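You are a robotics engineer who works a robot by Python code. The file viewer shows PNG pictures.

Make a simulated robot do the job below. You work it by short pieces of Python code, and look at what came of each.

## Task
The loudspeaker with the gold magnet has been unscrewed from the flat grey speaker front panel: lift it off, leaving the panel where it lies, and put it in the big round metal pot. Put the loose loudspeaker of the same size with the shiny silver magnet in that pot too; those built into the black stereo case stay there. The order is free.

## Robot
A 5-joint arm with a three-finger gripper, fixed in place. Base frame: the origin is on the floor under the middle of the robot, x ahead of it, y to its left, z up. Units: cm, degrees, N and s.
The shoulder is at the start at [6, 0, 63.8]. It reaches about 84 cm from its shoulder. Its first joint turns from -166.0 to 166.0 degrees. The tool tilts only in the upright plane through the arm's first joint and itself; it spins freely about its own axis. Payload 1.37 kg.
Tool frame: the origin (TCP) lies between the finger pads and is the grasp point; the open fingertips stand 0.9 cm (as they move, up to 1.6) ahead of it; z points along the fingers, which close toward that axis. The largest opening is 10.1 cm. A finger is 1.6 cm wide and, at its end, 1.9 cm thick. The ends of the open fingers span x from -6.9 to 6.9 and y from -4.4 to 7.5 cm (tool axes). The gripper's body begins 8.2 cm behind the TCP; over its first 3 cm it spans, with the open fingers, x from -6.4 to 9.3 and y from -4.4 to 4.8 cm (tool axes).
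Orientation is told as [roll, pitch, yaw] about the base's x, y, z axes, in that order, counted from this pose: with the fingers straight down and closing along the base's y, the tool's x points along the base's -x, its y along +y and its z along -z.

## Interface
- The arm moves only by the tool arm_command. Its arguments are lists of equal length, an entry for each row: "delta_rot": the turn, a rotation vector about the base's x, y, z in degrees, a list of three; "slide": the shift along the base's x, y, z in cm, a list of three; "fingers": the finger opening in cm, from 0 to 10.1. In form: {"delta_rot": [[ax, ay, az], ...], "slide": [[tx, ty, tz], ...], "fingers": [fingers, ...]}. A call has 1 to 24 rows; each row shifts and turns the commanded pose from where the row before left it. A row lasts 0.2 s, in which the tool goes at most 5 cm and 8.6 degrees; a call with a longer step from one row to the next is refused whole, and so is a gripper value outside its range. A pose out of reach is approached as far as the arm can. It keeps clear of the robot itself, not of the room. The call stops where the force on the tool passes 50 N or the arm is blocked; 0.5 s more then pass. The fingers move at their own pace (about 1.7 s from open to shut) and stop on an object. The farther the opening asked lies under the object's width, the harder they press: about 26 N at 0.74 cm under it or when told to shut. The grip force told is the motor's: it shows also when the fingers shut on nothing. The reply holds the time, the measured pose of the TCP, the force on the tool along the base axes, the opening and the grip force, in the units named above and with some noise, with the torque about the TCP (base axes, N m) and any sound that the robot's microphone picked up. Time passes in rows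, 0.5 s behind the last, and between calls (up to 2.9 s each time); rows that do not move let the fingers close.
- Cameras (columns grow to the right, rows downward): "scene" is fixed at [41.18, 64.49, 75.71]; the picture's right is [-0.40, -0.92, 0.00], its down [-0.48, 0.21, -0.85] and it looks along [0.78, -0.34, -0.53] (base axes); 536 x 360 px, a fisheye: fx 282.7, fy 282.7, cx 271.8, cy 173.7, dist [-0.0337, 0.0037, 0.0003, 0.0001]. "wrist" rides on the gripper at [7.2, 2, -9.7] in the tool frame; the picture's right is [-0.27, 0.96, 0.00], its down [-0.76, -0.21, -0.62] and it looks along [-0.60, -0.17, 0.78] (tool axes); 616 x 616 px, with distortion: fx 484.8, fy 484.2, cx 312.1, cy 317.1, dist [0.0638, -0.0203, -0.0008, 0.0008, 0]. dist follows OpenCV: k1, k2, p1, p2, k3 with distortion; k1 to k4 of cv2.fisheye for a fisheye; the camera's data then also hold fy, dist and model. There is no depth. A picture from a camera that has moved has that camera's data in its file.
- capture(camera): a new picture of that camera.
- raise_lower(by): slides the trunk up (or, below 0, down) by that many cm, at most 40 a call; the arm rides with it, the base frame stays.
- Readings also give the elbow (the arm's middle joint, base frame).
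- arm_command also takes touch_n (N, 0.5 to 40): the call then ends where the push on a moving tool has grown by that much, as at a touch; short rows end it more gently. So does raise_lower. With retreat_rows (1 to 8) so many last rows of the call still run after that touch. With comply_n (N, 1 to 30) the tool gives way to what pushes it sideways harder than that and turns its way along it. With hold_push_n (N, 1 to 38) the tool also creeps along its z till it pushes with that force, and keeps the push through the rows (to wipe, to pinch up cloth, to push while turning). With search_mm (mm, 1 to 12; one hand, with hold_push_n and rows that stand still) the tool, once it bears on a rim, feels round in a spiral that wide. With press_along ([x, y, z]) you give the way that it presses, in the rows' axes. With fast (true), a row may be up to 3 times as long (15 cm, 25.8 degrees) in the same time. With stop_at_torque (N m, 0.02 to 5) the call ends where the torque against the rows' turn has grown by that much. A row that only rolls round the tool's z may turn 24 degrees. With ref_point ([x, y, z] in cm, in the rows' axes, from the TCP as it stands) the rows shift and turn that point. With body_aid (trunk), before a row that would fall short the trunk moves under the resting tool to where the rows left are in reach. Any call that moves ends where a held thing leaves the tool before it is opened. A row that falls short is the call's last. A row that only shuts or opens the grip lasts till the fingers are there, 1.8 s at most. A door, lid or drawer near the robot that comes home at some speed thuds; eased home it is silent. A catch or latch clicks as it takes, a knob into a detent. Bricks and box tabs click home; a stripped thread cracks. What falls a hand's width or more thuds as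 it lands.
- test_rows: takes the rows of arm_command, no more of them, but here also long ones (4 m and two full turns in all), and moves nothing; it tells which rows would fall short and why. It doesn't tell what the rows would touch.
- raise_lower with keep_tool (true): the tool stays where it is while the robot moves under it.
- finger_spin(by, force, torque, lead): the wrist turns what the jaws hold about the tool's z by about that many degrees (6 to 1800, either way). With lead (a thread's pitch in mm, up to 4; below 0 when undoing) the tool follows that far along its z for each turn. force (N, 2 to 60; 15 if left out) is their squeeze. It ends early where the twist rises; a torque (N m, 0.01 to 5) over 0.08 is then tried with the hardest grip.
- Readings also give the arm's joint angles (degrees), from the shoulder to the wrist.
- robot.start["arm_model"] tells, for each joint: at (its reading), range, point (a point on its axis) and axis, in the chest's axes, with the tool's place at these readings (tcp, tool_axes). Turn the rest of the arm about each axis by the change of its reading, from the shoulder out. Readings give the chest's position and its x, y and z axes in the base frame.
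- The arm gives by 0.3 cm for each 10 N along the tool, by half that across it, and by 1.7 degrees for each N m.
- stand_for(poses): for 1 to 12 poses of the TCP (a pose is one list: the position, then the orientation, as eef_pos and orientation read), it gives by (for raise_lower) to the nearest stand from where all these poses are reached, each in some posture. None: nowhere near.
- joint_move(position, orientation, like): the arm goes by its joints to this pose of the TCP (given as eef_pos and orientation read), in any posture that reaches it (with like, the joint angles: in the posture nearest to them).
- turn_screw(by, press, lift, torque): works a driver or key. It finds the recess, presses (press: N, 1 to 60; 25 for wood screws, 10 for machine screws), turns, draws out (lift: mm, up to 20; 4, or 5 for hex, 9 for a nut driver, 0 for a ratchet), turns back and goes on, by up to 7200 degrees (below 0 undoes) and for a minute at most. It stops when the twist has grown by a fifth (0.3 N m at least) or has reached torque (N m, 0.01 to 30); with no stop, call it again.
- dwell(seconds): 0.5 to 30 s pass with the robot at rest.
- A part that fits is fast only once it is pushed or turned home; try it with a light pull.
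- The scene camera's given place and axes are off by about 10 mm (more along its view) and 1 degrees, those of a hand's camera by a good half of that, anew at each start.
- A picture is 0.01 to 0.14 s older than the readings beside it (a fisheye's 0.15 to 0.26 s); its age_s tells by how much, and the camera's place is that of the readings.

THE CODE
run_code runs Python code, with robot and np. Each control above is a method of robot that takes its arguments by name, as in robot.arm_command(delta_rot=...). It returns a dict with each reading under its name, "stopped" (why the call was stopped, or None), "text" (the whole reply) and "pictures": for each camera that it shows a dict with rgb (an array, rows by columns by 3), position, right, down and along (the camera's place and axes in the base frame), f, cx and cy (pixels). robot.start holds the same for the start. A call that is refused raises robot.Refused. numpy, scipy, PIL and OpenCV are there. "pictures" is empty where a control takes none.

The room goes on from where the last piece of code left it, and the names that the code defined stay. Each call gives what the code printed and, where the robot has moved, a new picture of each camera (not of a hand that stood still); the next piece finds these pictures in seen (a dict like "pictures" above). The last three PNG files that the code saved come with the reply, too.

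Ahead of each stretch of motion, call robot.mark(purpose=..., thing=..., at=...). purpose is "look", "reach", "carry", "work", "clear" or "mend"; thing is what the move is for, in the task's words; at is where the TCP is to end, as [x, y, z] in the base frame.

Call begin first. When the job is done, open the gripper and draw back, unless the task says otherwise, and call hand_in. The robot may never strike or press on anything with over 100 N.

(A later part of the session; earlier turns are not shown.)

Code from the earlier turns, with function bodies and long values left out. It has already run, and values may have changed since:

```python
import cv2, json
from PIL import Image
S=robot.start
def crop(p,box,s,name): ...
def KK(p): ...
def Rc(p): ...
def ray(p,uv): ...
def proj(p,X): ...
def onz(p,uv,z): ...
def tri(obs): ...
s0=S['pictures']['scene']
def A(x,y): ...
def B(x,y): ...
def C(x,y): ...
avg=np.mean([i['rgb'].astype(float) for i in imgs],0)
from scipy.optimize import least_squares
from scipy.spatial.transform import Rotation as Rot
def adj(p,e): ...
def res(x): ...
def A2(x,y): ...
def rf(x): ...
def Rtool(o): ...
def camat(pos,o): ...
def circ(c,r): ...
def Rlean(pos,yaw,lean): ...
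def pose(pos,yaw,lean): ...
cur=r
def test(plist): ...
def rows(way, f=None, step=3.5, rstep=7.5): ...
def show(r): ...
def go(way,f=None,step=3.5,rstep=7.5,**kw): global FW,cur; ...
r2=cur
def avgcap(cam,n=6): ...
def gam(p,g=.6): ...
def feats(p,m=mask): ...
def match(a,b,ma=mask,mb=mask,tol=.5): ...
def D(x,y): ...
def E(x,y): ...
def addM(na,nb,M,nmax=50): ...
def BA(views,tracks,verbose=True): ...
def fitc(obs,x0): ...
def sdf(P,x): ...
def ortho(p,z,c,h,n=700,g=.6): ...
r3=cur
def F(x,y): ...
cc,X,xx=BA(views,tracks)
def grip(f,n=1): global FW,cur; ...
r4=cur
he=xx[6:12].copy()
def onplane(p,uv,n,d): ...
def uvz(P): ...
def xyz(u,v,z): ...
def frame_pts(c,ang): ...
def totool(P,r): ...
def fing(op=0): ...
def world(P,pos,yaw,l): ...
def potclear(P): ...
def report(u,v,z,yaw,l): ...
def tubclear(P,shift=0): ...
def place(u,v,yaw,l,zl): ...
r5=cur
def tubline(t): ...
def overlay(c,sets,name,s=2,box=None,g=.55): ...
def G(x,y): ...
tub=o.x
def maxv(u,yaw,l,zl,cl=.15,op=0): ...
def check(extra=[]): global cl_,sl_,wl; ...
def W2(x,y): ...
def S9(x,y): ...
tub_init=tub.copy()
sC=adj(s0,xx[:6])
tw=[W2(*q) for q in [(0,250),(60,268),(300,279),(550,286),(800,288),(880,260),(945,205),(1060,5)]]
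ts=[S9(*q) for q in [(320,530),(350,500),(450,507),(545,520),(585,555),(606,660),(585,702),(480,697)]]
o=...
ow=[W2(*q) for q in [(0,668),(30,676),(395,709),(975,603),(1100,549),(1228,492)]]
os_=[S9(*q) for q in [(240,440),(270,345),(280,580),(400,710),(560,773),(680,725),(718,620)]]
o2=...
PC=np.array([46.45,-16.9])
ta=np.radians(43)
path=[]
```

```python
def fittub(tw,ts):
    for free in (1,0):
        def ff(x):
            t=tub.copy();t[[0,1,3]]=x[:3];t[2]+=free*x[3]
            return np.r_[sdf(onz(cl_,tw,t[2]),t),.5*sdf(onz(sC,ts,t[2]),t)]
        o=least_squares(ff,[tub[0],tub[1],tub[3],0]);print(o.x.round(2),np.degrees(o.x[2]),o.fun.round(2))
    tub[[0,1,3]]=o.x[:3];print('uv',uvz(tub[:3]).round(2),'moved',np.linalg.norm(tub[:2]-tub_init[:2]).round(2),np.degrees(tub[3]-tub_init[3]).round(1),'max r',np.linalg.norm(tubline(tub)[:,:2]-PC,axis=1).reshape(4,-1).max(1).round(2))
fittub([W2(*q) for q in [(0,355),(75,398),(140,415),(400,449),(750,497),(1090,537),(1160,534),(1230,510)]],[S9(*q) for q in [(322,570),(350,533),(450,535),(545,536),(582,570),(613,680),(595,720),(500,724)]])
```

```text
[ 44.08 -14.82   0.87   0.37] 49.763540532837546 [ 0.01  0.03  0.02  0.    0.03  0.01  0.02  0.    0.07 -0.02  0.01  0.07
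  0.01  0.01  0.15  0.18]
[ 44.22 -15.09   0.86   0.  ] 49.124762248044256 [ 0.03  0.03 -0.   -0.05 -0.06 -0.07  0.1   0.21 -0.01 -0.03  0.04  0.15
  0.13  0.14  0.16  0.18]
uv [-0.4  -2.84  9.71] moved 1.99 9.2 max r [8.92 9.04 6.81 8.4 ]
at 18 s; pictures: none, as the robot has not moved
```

```python
ta=np.radians(45);U=np.array([np.cos(ta),np.sin(ta),0]);V=np.array([np.sin(ta),-np.cos(ta),0])
print(uvz(cur['eef_pos']));report(2.8,4.0,7.6,-15,0)
go([(xyz(1.6,4.1,8.3),-16,0),(xyz(2.7,3.95,7.7),-15,0),(xyz(2.7,3.9,5.0),-15,0)],step=.35,rstep=3,touch_n=2.5)
check()
```

```text
[0.20506097 4.46184379 8.52      ]
(2.8, 4.0, 7.6, -15, 0) pot 0.52 0.4 inner [[5.9, 0.4, 3.2], [2.7, 0.3, 3.2], [-0.4, 0.4, 3.3]] tab [2.8 0.1 4.5] tips [[6.0, 1.2, 6.0], [-0.4, 1.2, 6.0]]
{'stopped': "stopped in row 11: the force on the tool changed by as much as was asked; the commanded pose now lies on the row's line, as far along as the tool got", 'eef_pos': [51.22, -17.66, 7.4], 'orientation': [0.0, 0.0, -15.0], 'ft_force': [0.1, -0.6, -2.7], 'torque': [-0.03, -0.05, 0.02], 'width': 3.95, 'finger_force': 18.4, 'joint angles': [21.5, 96.9, 0.0, 55.5, 0.0, 27.6, -6.6]} []
tcp uvz [2.84 3.91 7.4 ] pot 0.56 tub -1.06 [[6.1, 0.5, 3.0], [2.8, 0.2, 3.0], [-0.5, 0.5, 3.1], [-0.5, 7.2, 3.1], [2.8, 7.5, 3.1], [6.1, 7.2, 3.0]]
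at 20 s; pictures: scene, wrist, a.png, b.png
```

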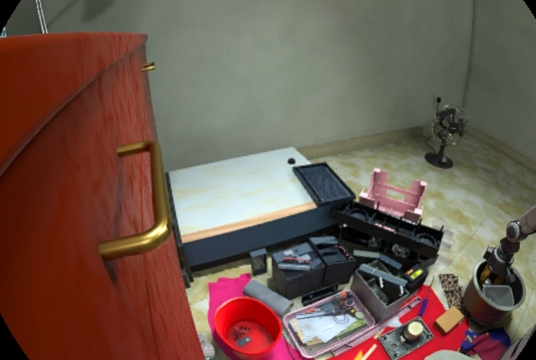

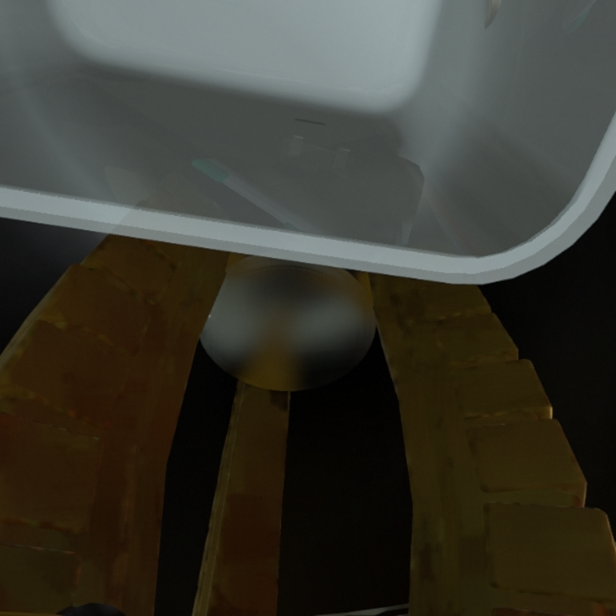

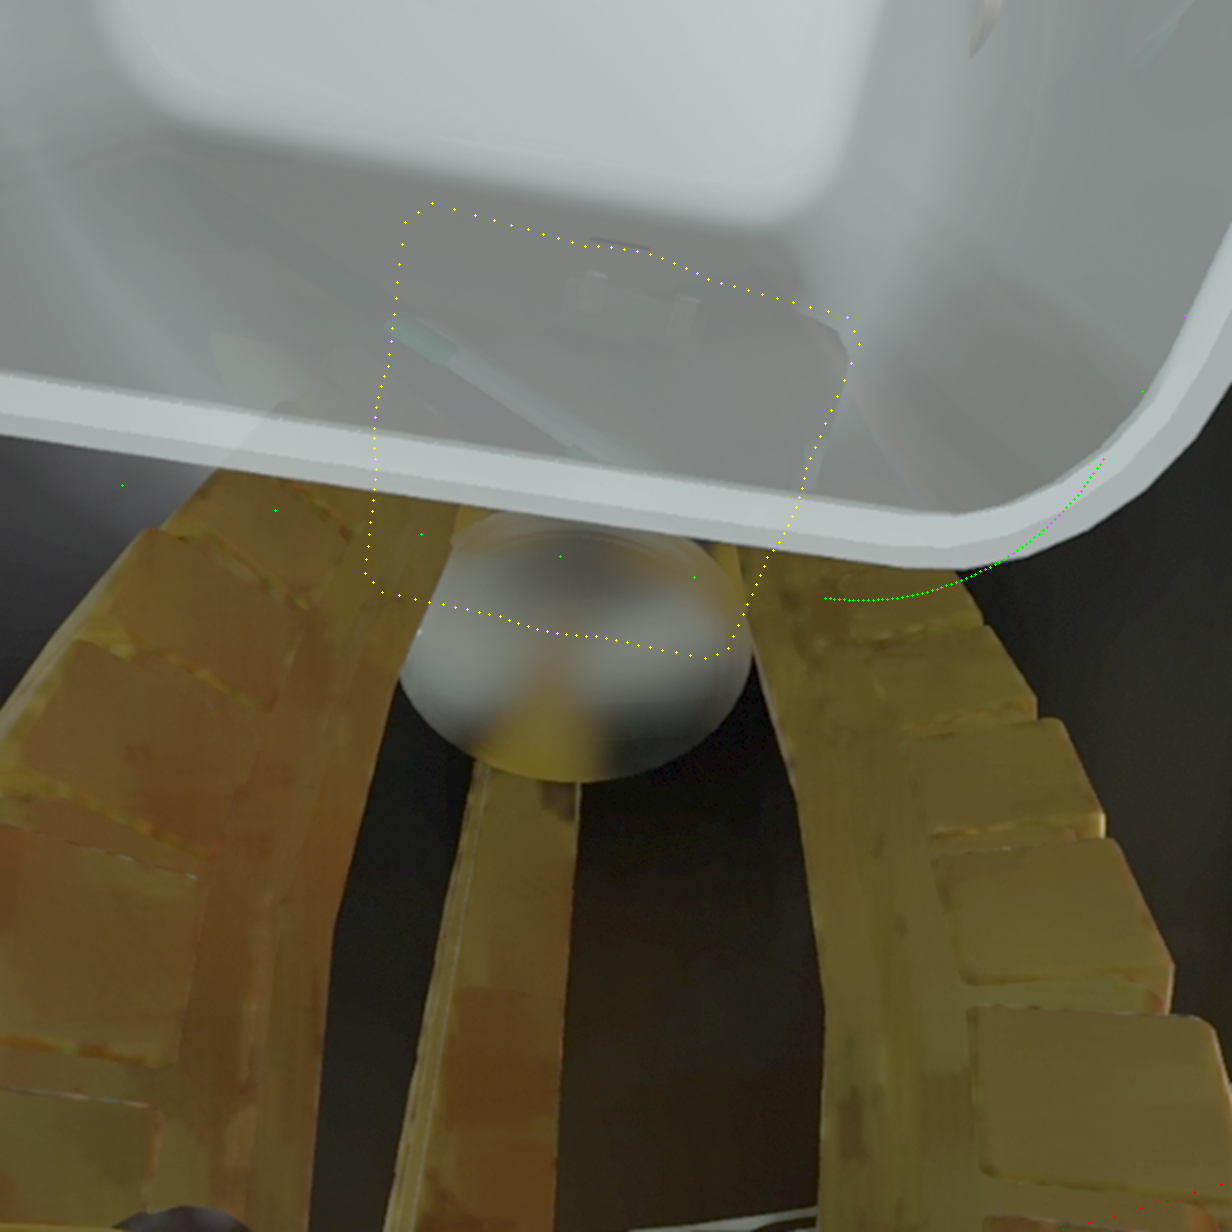

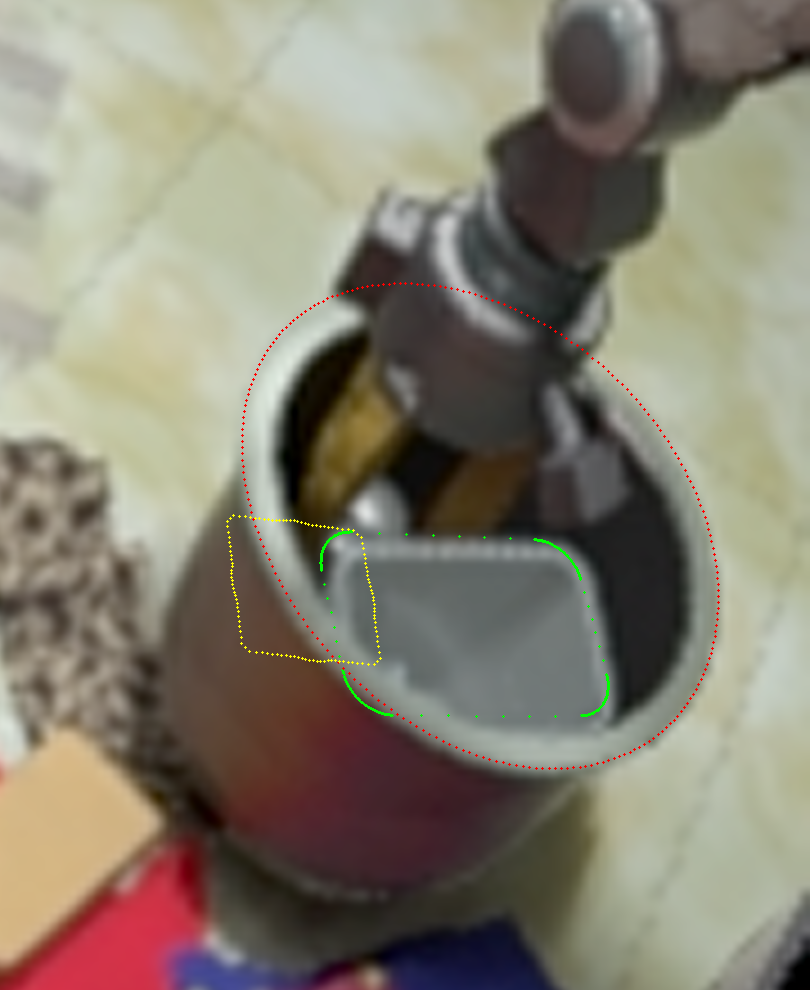

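```python
ta=np.radians(47);U=np.array([np.cos(ta),np.sin(ta),0]);V=np.array([np.sin(ta),-np.cos(ta),0])
print(uvz(cur['eef_pos']))
go([(xyz(1.4,4.2,7.1),-14,0),(xyz(0.1,4.35,6.5),-13,0),(xyz(0,4.35,4.8),-13,0)],step=.3,rstep=3,touch_n=3.5)
check()
```

```text
[2.69730336 4.00687591 7.4       ]
{'stopped': "stopped in row 14: the force on the tool changed by as much as was asked; the commanded pose now lies on the row's line, as far along as the tool got", 'eef_pos': [49.45, -19.97, 5.7], 'orientation': [-0.1, -0.1, -12.9], 'ft_force': [1.4, 0.4, -1.3], 'torque': [-0.03, -0.06, -0.01], 'width': 3.95, 'finger_force': 18.5, 'joint angles': [24.7, 99.4, 0.0, 53.7, 0.0, 26.6, -11.7]} []
tcp uvz [-0.2   4.29  5.7 ] pot 1.55 tub -0.78 [[3.1, 0.9, 1.3], [-0.3, 0.6, 1.3], [-3.6, 0.9, 1.4], [-3.6, 7.6, 1.4], [-0.3, 7.9, 1.4], [3.1, 7.6, 1.3]]
at 25 s; pictures: scene, wrist, a.png, b.png
```

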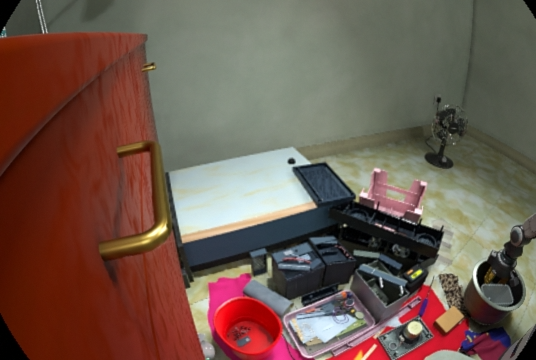

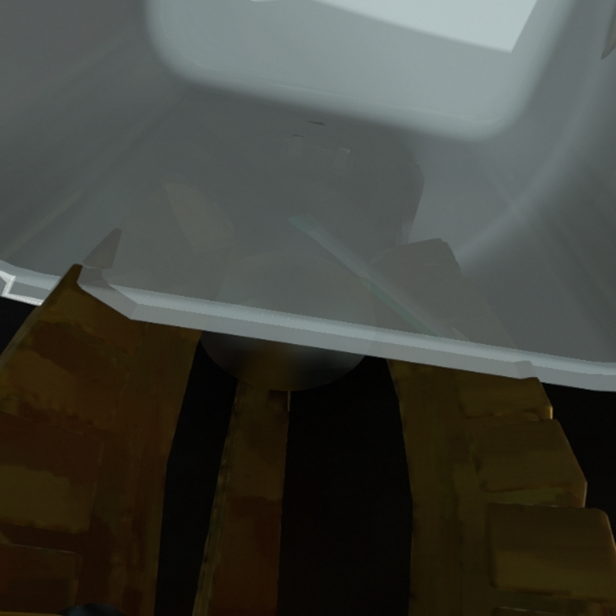

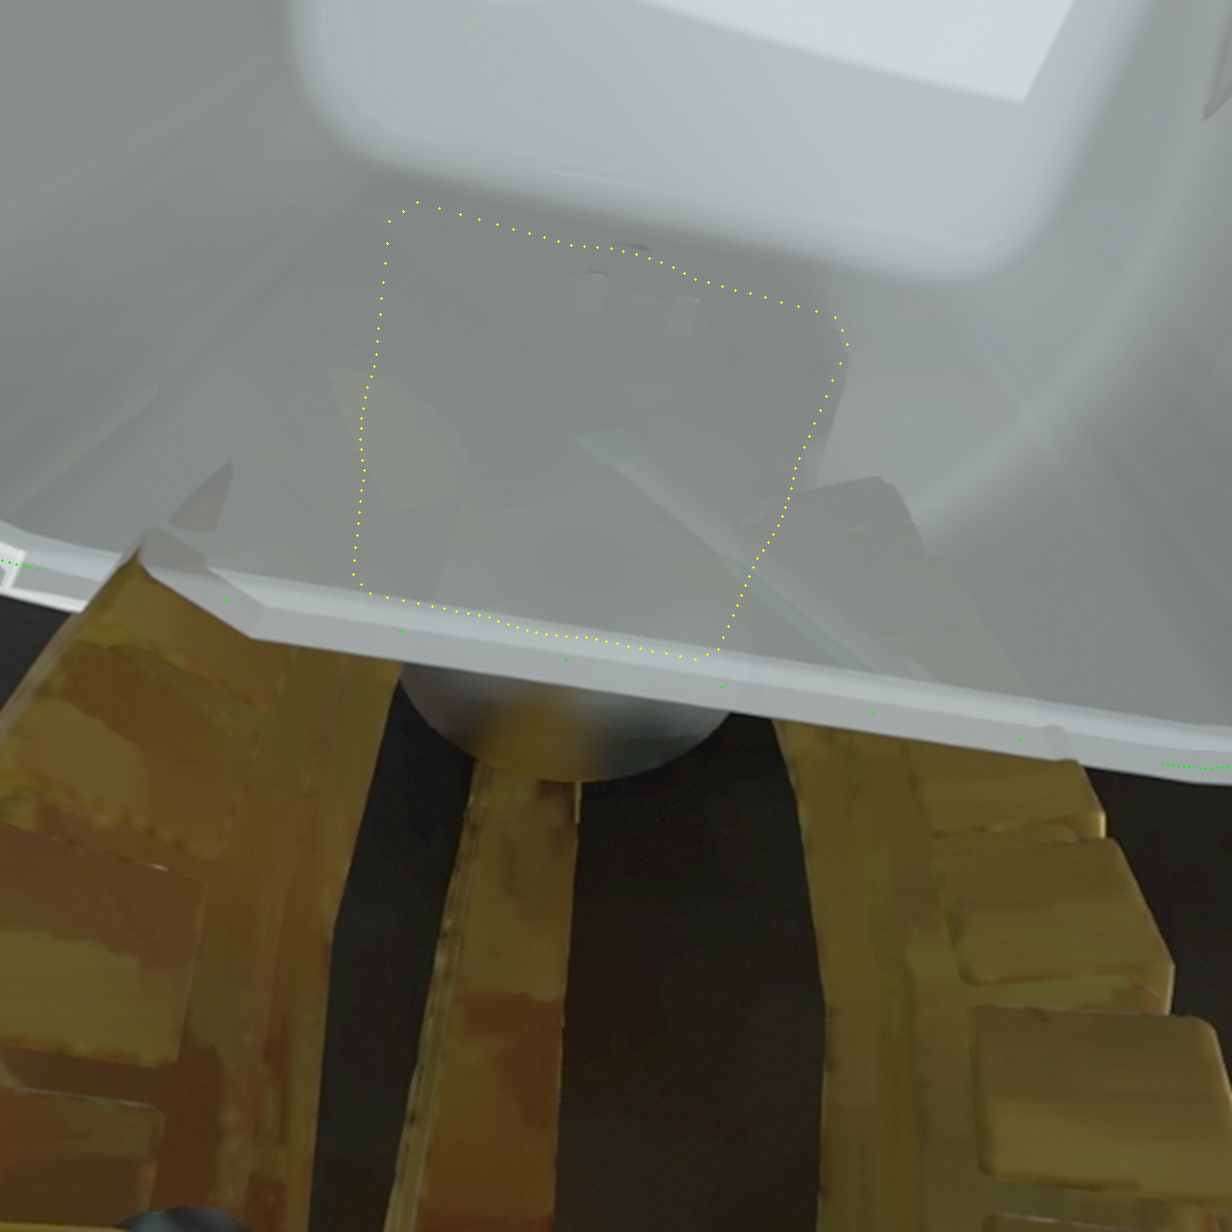

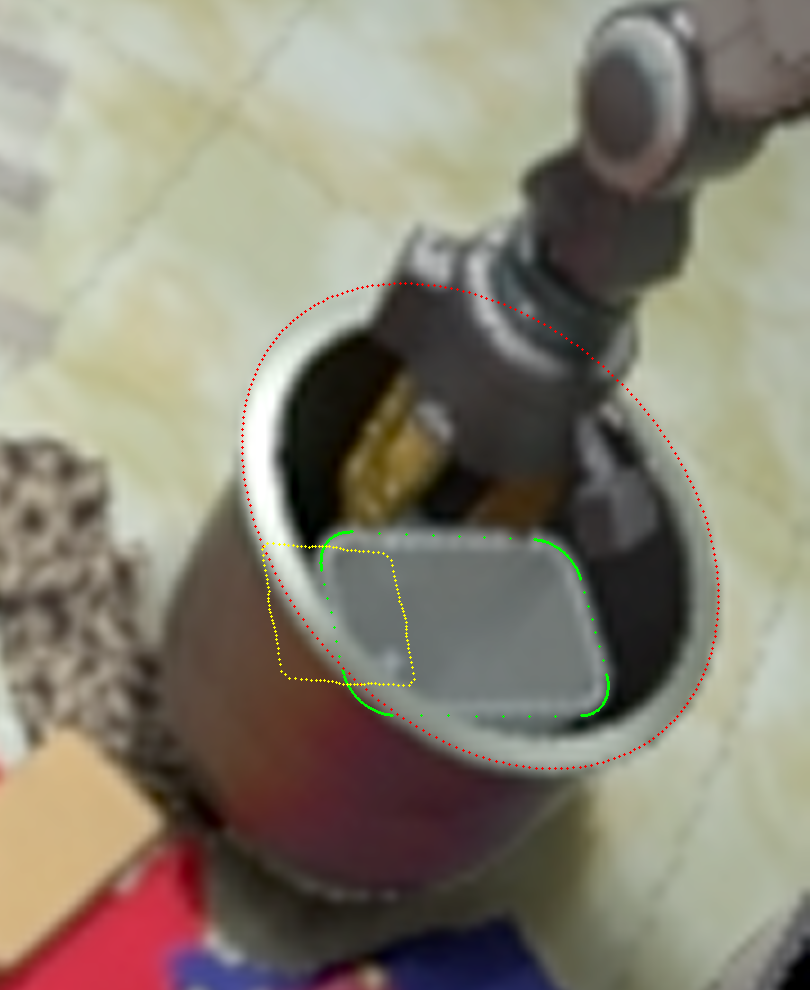

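```python
rS=cur
p=np.array(cur['eef_pos'])
robot.mark(purpose='clear',thing='loudspeaker with the shiny silver magnet',at=[p[0],p[1],18])
grip(4.8,2)
go([([p[0]+.1,p[1]-.1,9],-13,0),([p[0]+.3,p[1]-.3,13],-13,0),([p[0]+.3,p[1]-.2,18.5],-13,0)],step=1.3)
check()
```

```text
{'stopped': None, 'eef_pos': [49.5, -19.89, 5.68], 'orientation': [0.0, -0.1, -12.9], 'ft_force': [-0.3, -0.9, -0.2], 'torque': [-0.03, 0.01, 0.01], 'width': 4.73, 'finger_force': 4.1, 'joint angles': [24.6, 99.5, 0.0, 53.5, 0.0, 26.7, -11.6]} []
{'stopped': 'stopped in row 3: the held thing left the tool; the commanded pose is now the measured one', 'eef_pos': [49.62, -20.23, 8.71], 'orientation': [-0.1, -0.2, -12.9], 'ft_force': [-0.2, 1.5, 0.2], 'torque': [0.02, 0.01, 0.02], 'width': 4.67, 'finger_force': 3.2, 'joint angles': [24.8, 93.7, 0.0, 61.2, 0.0, 24.8, -11.9]} []
tcp uvz [-0.27  4.59  8.71] pot 1.24 tub -0.48 [[3.0, 1.2, 4.3], [-0.3, 0.9, 4.3], [-3.7, 1.2, 4.4], [-3.6, 7.9, 4.4], [-0.3, 8.2, 4.4], [3.0, 7.9, 4.4]]
at 28 s; pictures: scene, wrist, a.png, b.png
```

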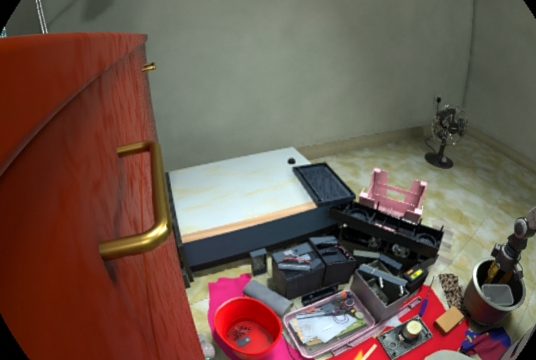

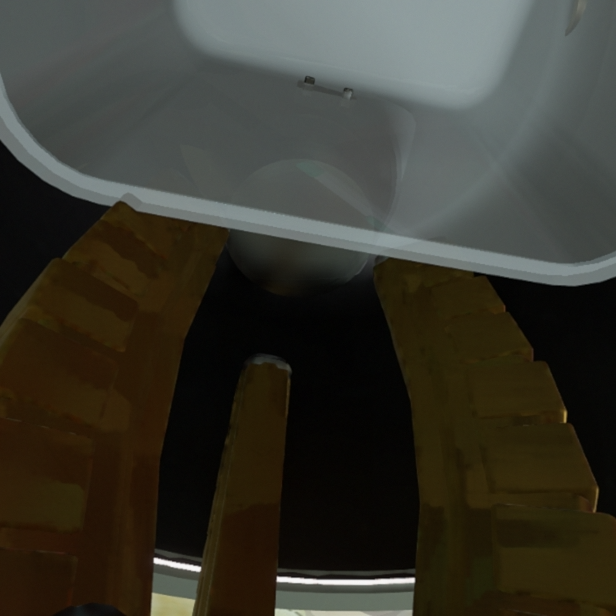

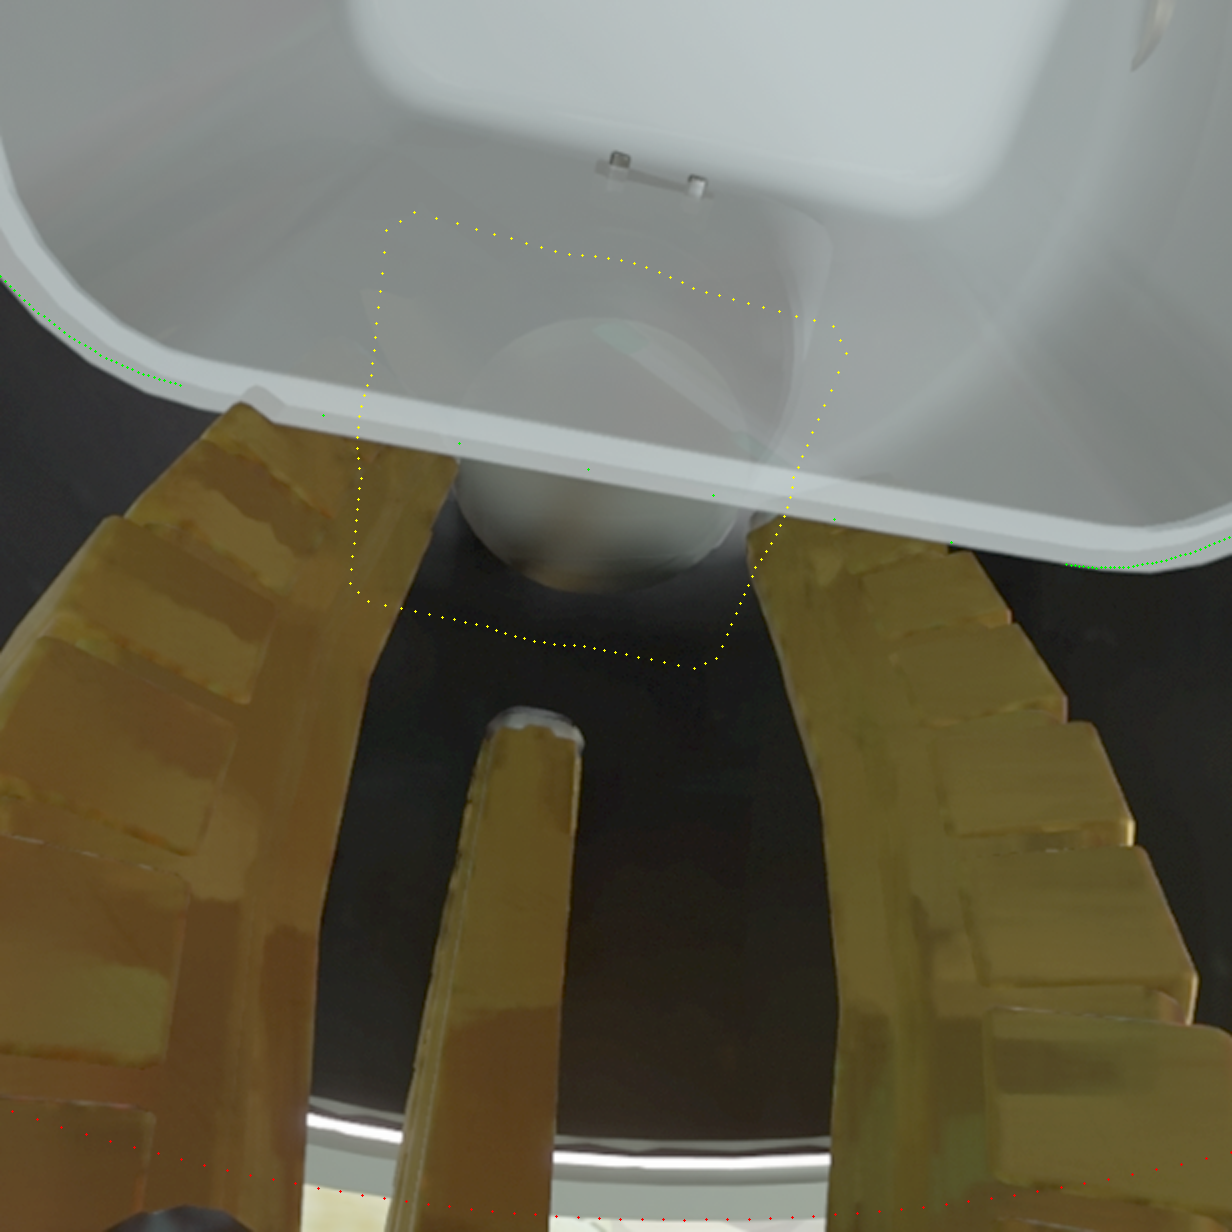

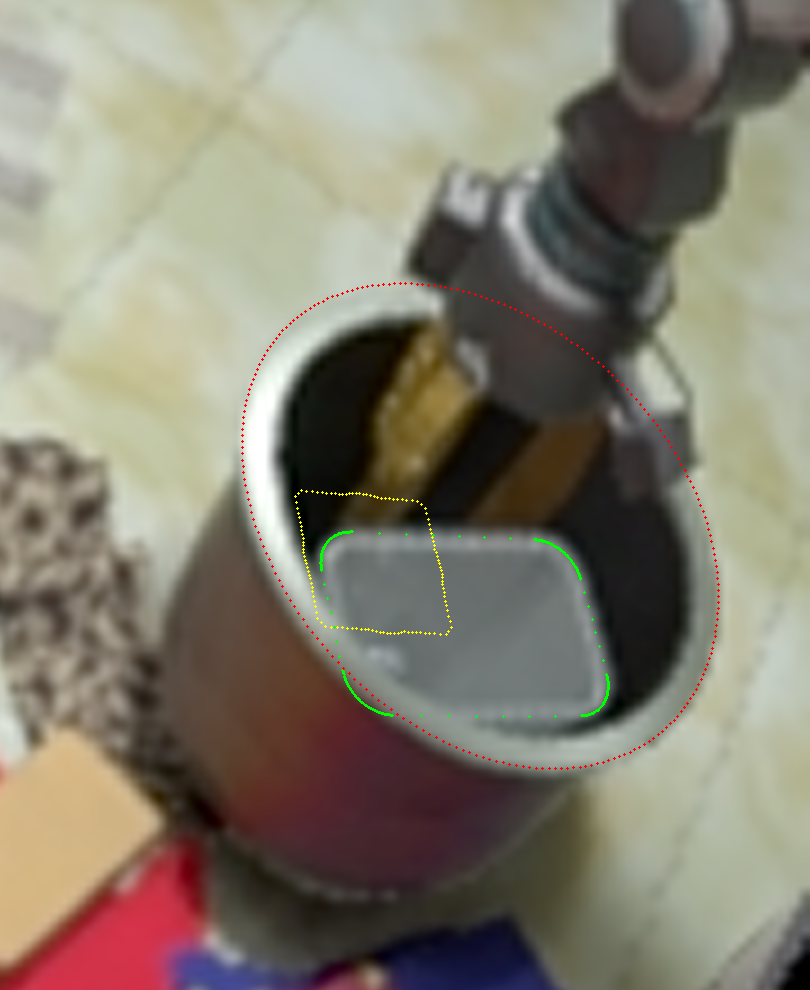

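```python
c7=cl_
go([([49.75,-20.2,13],-13,0),([49.9,-19.7,18.5],-12,0)],step=2.2)
check()
crop(gam(wl,.45),(100,0,500,300),3,'c.png')
```

```text
{'stopped': None, 'eef_pos': [49.62, -19.69, 18.54], 'orientation': [-0.1, -0.3, -12.1], 'ft_force': [0.1, -0.2, 0.6], 'torque': [0.02, 0.0, 0.0], 'width': 4.67, 'finger_force': 2.6, 'joint angles': [24.2, 76.9, 0.0, 78.6, 0.0, 24.3, -12.1]} []
tcp uvz [ 0.12  4.22 18.54] pot 2.14 tub 4.31 [[3.3, 0.8, 14.2], [0.0, 0.6, 14.2], [-3.3, 0.9, 14.2], [-3.2, 7.6, 14.2], [0.1, 7.8, 14.2], [3.4, 7.5, 14.2]]
at 32 s; pictures: scene, wrist, a.png, b.png, c.png
```

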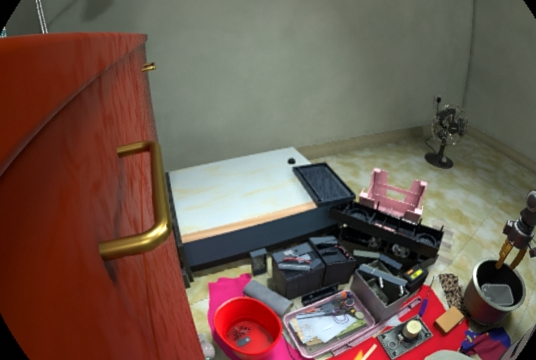

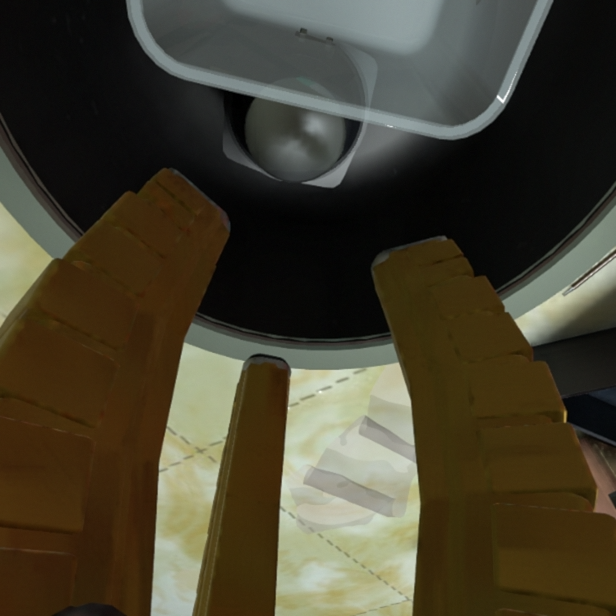

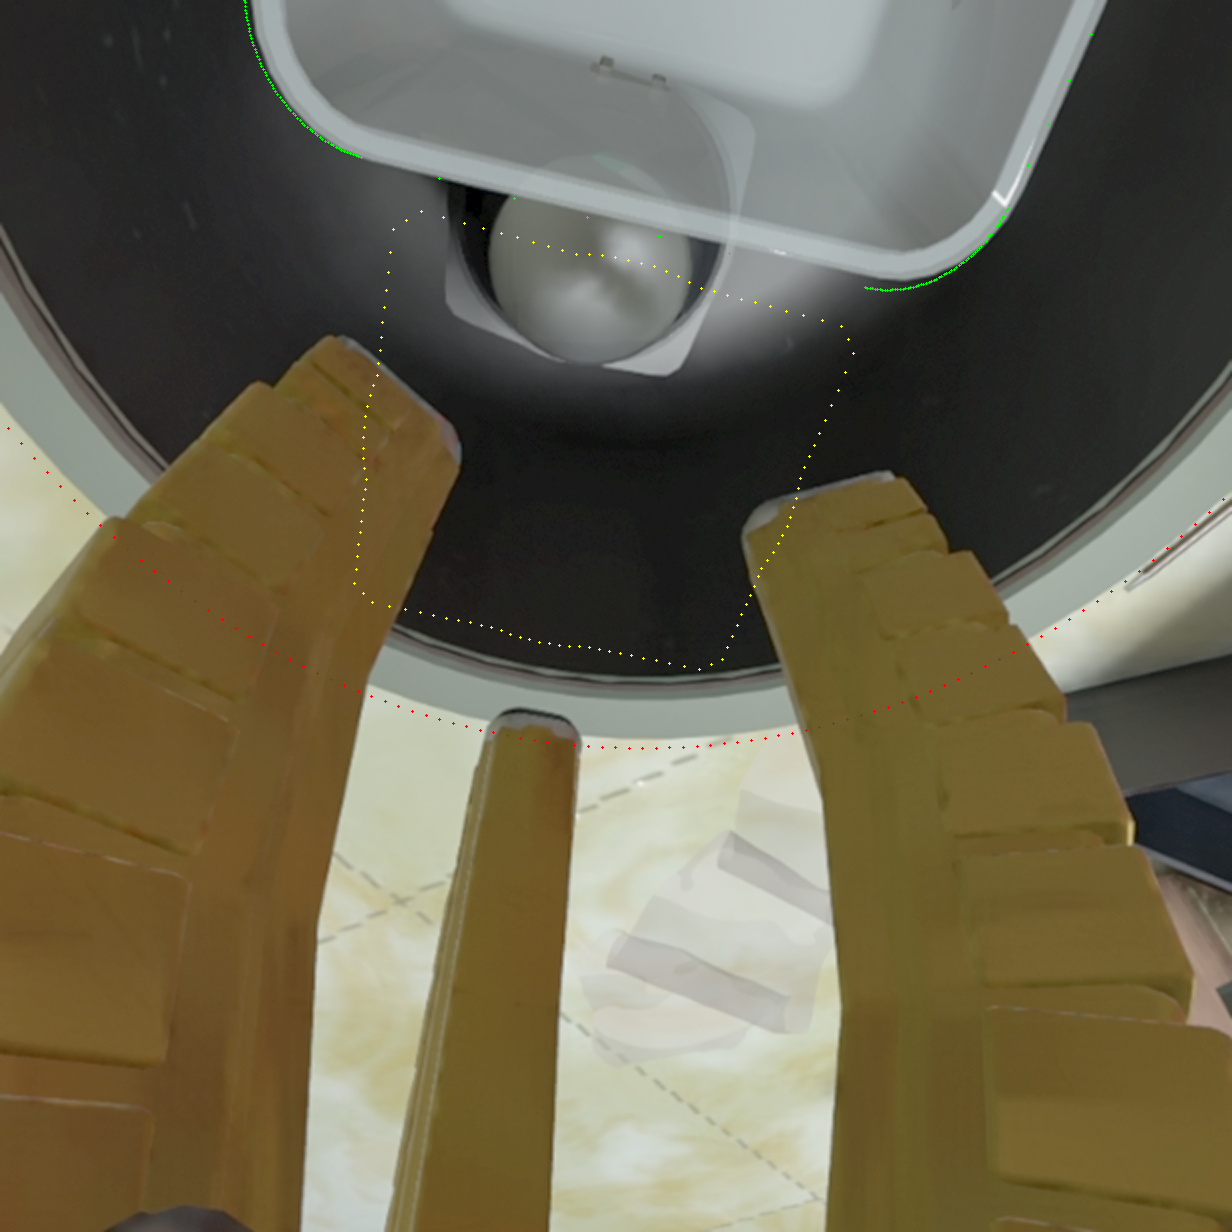

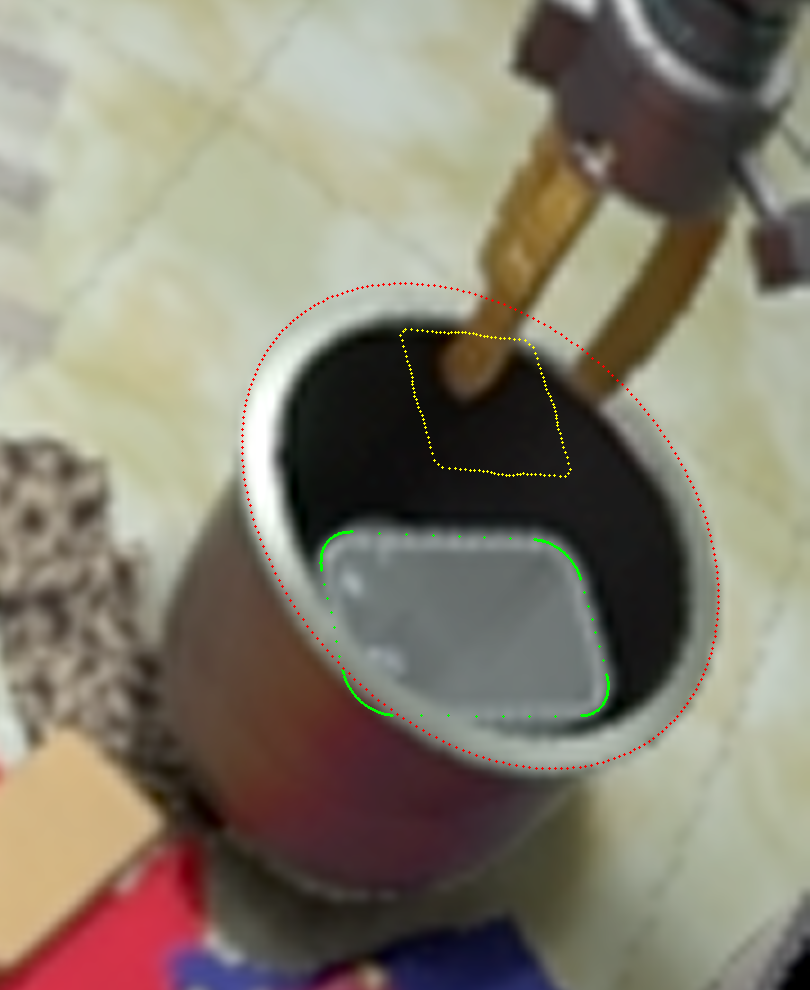

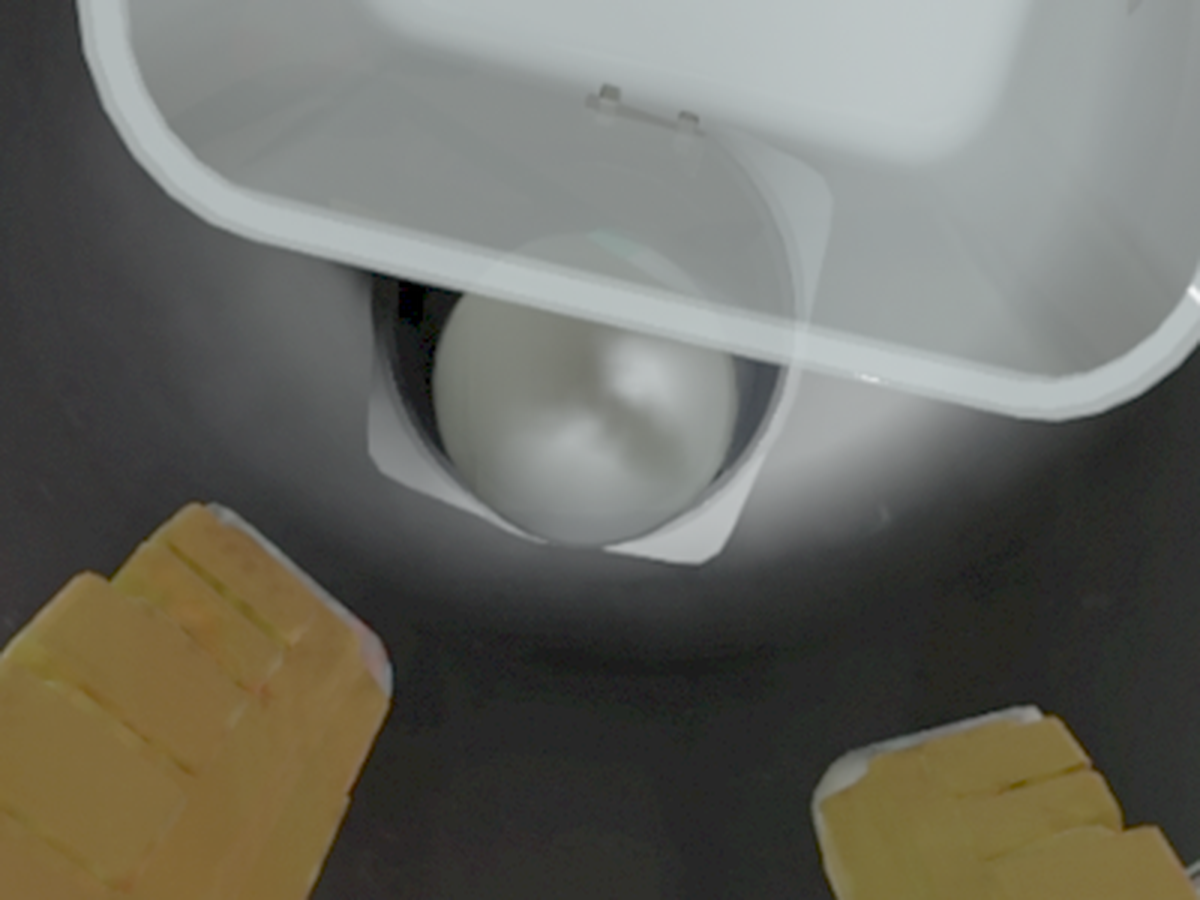

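```python
c8=cl_;s8=sl_
ow=[W2(*q) for q in [(0,402),(105,520),(365,683),(490,720),(580,736),(700,738),(800,724),(1030,638),(1130,572),(1228,497)]]
os_=[S9(*q) for q in [(242,440),(272,345),(282,580),(400,712),(560,775),(680,725),(719,620)]]
o2=least_squares(lambda x:np.r_[np.linalg.norm(onz(cl_,ow,12.85)[:,:2]-x,axis=1)-11.76,.3*(np.linalg.norm(onz(sC,os_,12.85)[:,:2]-x,axis=1)-11.76)],PC);print(o2.x,o2.fun.round(2));PC=o2.x
fittub([W2(*q) for q in [(251,10),(268,80),(320,138),(365,159),(600,213),(860,275),(920,279),(990,235),(1050,125),(1105,5)]],[S9(*q) for q in [(318,560),(350,527),(450,528),(545,532),(582,570),(612,680),(595,712),(500,716)]])
def C3(x,y): return (100+x/3-.5,y/3-.5)
t8=[C3(*q) for q in [(433,385),(462,295),(520,245),(590,230),(670,255),(733,360),(720,465),(670,520),(590,546),(500,515),(448,450)]]
t7=[W2(*q) for q in [(455,480),(490,555),(545,586),(600,592),(680,570),(735,520),(700,360),(600,317),(520,338)]]
SIL,_=fitc([(c8,t8),(c7,t7)],[49,-19,5.5,2.3]);print(SIL,_,uvz(SIL[:3]))
print(onz(cc['w0'],[B(740,290),B(1045,235),B(735,565)],1.2).round(2))
robot.mark(purpose='reach',thing='loudspeaker with the gold magnet',at=[55.3,15.5,5.2])
go([([52,-4,18.8],4,1),([54.2,10,16],18,2.5),([55.1,15.4,10.5],23,3)],f=6.5,step=3.8)
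```

```text
[ 46.24440622 -16.68345599] [-0.03  0.06 -0.01 -0.07 -0.01  0.01  0.01  0.01 -0.04  0.07  0.01  0.04
 -0.07 -0.12 -0.01  0.03 -0.  ]
[ 44.11 -15.02   0.88   0.21] 50.417084499137346 [-0.12 -0.03 -0.04 -0.03 -0.07 -0.03 -0.02 -0.07 -0.06 -0.06  0.14  0.15
  0.18  0.15  0.03 -0.01  0.02  0.02]
[ 44.19 -15.08   0.88   0.  ] 50.34423051262796 [-0.06 -0.   -0.05 -0.06 -0.11 -0.07 -0.02 -0.01  0.03  0.03  0.07  0.18
  0.23  0.23  0.14  0.09  0.02 -0.01]
uv [-0.23 -2.6   9.71] moved 2.01 10.4 max r [8.73 8.84 6.79 8.25]
[ 48.81 -19.42   5.92   2.28] 0.044 [-0.25165084  3.74267503  5.92      ]
[[51.45 12.41  1.2 ]
 [52.17 19.45  1.2 ]
 [58.47 11.55  1.2 ]]
{'stopped': None, 'eef_pos': [55.38, 15.36, 10.34], 'orientation': [-0.2, -2.6, 22.9], 'ft_force': [0.5, -0.3, 0.5], 'torque': [0.0, 0.01, -0.01], 'width': 6.4, 'finger_force': 2.4, 'joint angles': [-17.4, 94.5, 0.0, 52.6, 0.0, 30.2, -5.5]} []
at 34 s; pictures: scene, wrist
```

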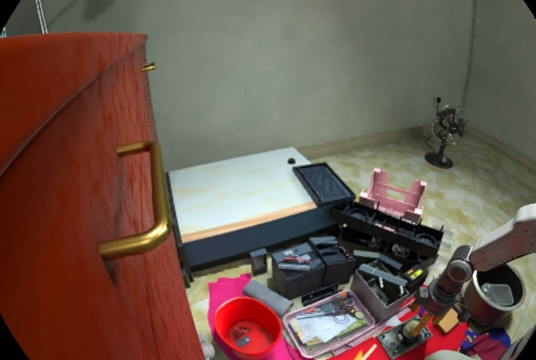

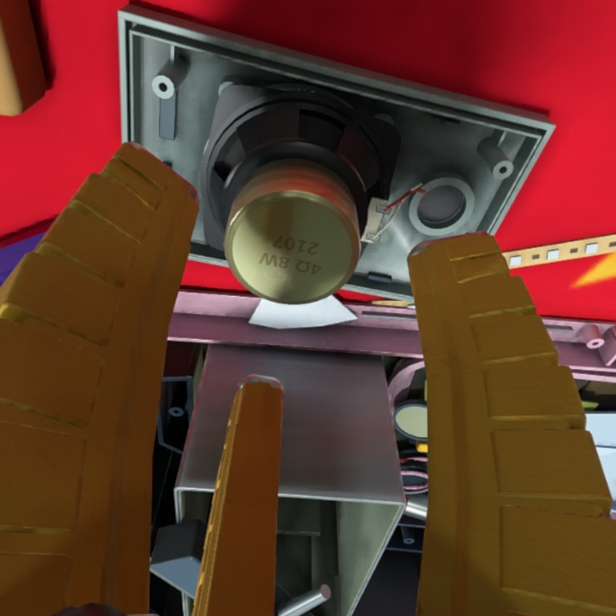

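```python
w9=avgcap('wrist');c9=adj(w9,he);r9=cur
crop(gam(w9,.7),(180,60,480,320),4,'a.png')
```

```text
at 34 s; pictures: a.png
```

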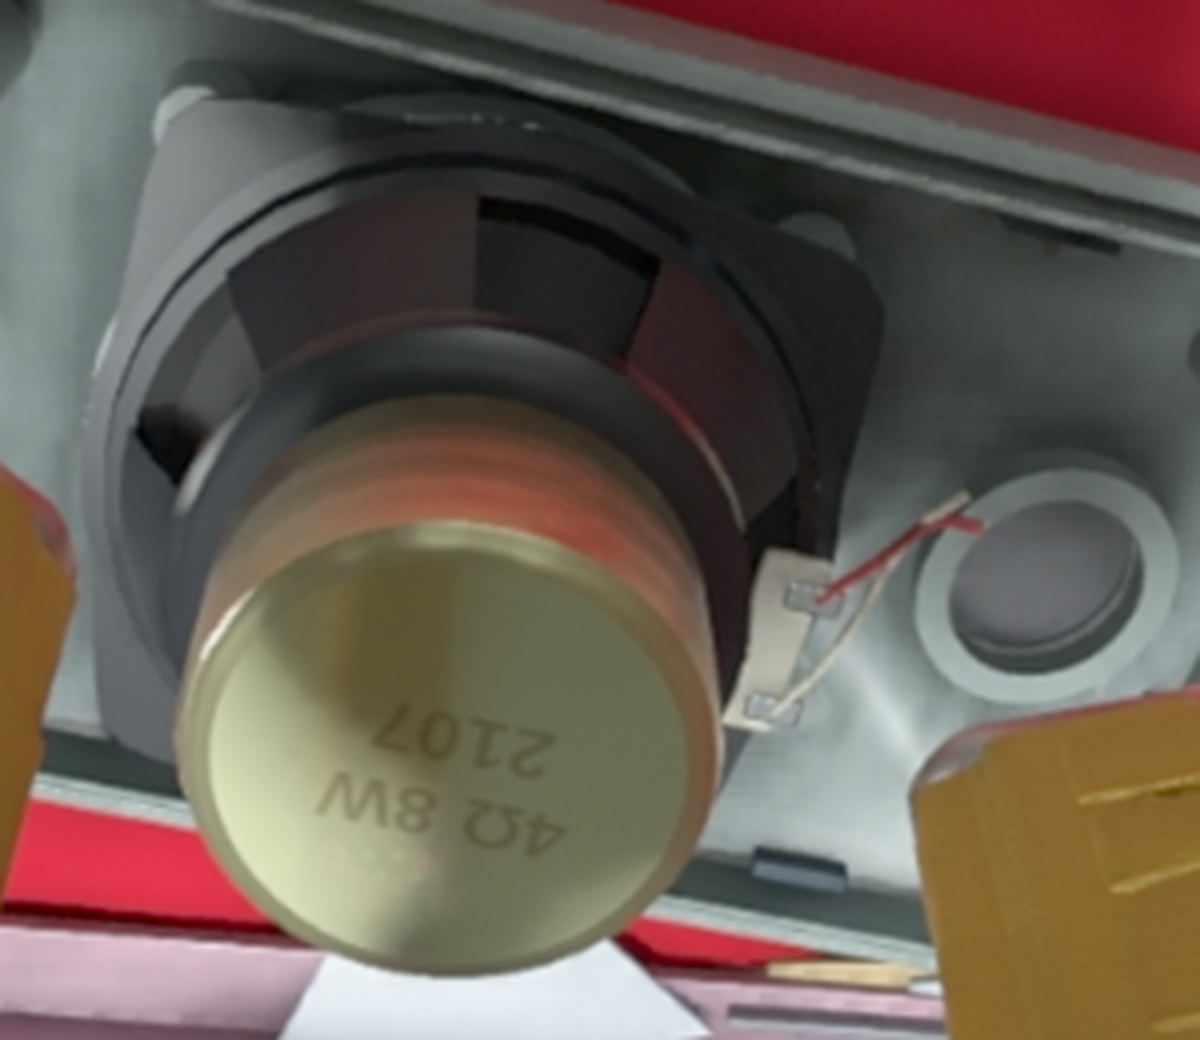

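```python
def H4(x,y): return (180+x/4-.5,60+y/4-.5)
def B8(x,y): return (420+x/8-.5,90+y/8-.5)
g9=[H4(*q) for q in [(180,740),(215,630),(310,550),(440,522),(580,555),(680,650),(710,770),(660,895),(560,960),(450,977),(310,942),(210,845)]]
g0=[B8(*q) for q in [(296,670),(340,545),(430,470),(540,442),(650,485),(703,600),(660,730),(560,810),(450,828),(345,785)]]
GC,_=fitc([(c9,g9),(cc['w0'],g0)],[55,15,6,2.3]);print(GC,_)
b9=[H4(*q) for q in [(215,560),(290,455),(380,403),(460,393),(570,425),(660,505),(700,590)]]
o=least_squares(lambda x:np.linalg.norm(onz(c9,b9,x[0])[:,:2]-GC[:2],axis=1)-x[1],[4,2.3]);print(o.x,o.fun.round(2))
for a,b in [(H4(168,90),B8(122,270)),(H4(890,280),B8(722,165)),(H4(100,738),B8(115,810)),(H4(815,597),B8(720,435)),(H4(980,525),B8(860,325))]:print(tri([(c9,a),(cc['w0'],b)]),onz(c9,a,1.4).round(2))
```

```text
[54.83 15.29  7.56  2.14] 0.267
[6.0540468  2.04399308] [-0.17 -0.14 -0.02  0.04  0.07  0.09  0.14]
(array([52.18, 12.45,  0.6 ]), [0.38, 0.38]) [52.34 12.47  1.4 ]
(array([54.59, 20.75, -4.07]), [0.36, 0.36]) [53.08 19.31  1.4 ]
(array([58.55, 11.72,  1.85]), [0.38, 0.38]) [59.25 11.78  1.4 ]
(array([52.81, 17.57,  8.05]), [0.29, 0.29]) [56.43 19.39  1.4 ]
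(array([47.29, 15.22, 19.05]), [0.07, 0.07]) [55.4 20.9  1.4]
at 34 s; pictures: none, as the robot has not moved
```

```python
for z in (5.4,5.7,6.0,6.3):
    P=onz(c9,g9,z)[:,:2];o=least_squares(lambda x:np.linalg.norm(P-x[:2],axis=1)-x[2],[55,15,2.3])
    P0=onz(cc['w0'],g0,z)[:,:2];o0=least_squares(lambda x:np.linalg.norm(P0-x[:2],axis=1)-x[2],[55,15,2.3])
    ob=least_squares(lambda x:np.linalg.norm(onz(c9,b9,x[0])[:,:2]-o.x[:2],axis=1)-x[1],[4,2.3])
    print(z,o.x.round(2),o.fun.std().round(3),o0.x.round(2),ob.x.round(2),ob.fun.round(2))
print(onz(c9,[(118,10),(556,125)],1.2).round(2),onz(cc['w0'],[B(594,263),B(1301,133)],1.2).round(2))
print(onz(c9,[(196,195),(411,257),(261,377)],10.34-1.4).round(2).mean(0),c9['position'],w9['position'],seen['wrist']['position'],camat(cur['eef_pos'],cur['orientation'])['position'])
print(cur['text'])
AM=S['arm_model']
def fk(r):
    T=np.eye(4)
    for a0,a,p,ax in zip(AM['at'],r['joint angles'],AM['point'],AM['axis']):
        R=Rot.from_rotvec(np.array(ax)*np.radians(a-a0)).as_matrix();M=np.eye(4);M[:3,:3]=R;M[:3,3]=p-R@p;T=T@M
    return (np.array(r['chest position'])+np.array(r['chest axes']).T@(T@np.r_[AM['tcp'],1])[:3]).round(2)
for r_ in(r2,r3,r4,r5,rS,r9):print(fk(r_),r_['eef_pos'])
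s9=avgcap('scene')
Image.fromarray(np.hstack([cv2.resize(a[295:360,370:470],None,fx=8,fy=8,interpolation=cv2.INTER_CUBIC) for a in(avg.astype(np.uint8),s9['rgb'])])).save('a.png')
```

```text
5.4 [56.53 15.55  2.41] 0.019 [55.55 15.58  2.33] [2.95 2.44] [-0.   -0.05  0.01  0.03 -0.   -0.02  0.03]
5.7 [56.33 15.54  2.36] 0.019 [55.41 15.51  2.32] [3.3 2.4] [-0.   -0.05  0.01  0.03 -0.   -0.02  0.03]
6.0 [56.13 15.53  2.31] 0.018 [55.27 15.44  2.3 ] [3.65 2.35] [-0.   -0.05  0.01  0.03 -0.   -0.02  0.03]
6.3 [55.93 15.51  2.26] 0.018 [55.13 15.37  2.28] [4.  2.3] [-0.   -0.04  0.01  0.03 -0.   -0.02  0.03]
[[50.71  9.07  1.2 ]
 [52.28 25.11  1.2 ]] [[49.88  9.1   1.2 ]
 [51.51 25.01  1.2 ]]
[55.38666667 15.48666667  8.94      ] [46.76794579 14.90996841 20.23865654] [47.5  14.34 19.77] [47.5  14.34 19.77] [47.63229927 14.36785397 19.71751457]
clock: 34.5
eef_pos: [55.38, 15.36, 10.34]
orientation: [-0.2, -2.6, 22.9]
ft_force: [0.5, -0.3, 0.5]
torque: [0.0, 0.01, -0.01]
width: 6.4
finger_force: 2.4
joint angles: [-17.4, 94.5, 0.0, 52.6, 0.0, 30.2, -5.5]
elbow: [37.95, 9.94, 54.16]
joints allow a turn about the tool's z of: [170.0, -160.0]
trunk travel left (down, up): [-0.1, 58.9]
chest position: [-0.0, 0.14, 60.1]
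chest axes: [[1.0, -0.0001, -0.0004], [0.0, 1.0, -0.0011], [0.0004, 0.0011, 1.0]]
[45.29  0.61 28.99] [45.34, 0.54, 29.09]
[51.    1.16 11.65] [51.03, 1.14, 11.75]
[51.1   1.09  7.39] [51.12, 0.97, 7.43]
[ 50.1  -19.68  17.51] [50.1, -19.77, 17.57]
[ 49.5  -19.96   5.73] [49.45, -19.97, 5.7]
[55.35 15.54 10.28] [55.38, 15.36, 10.34]
at 34 s; pictures: a.png
```

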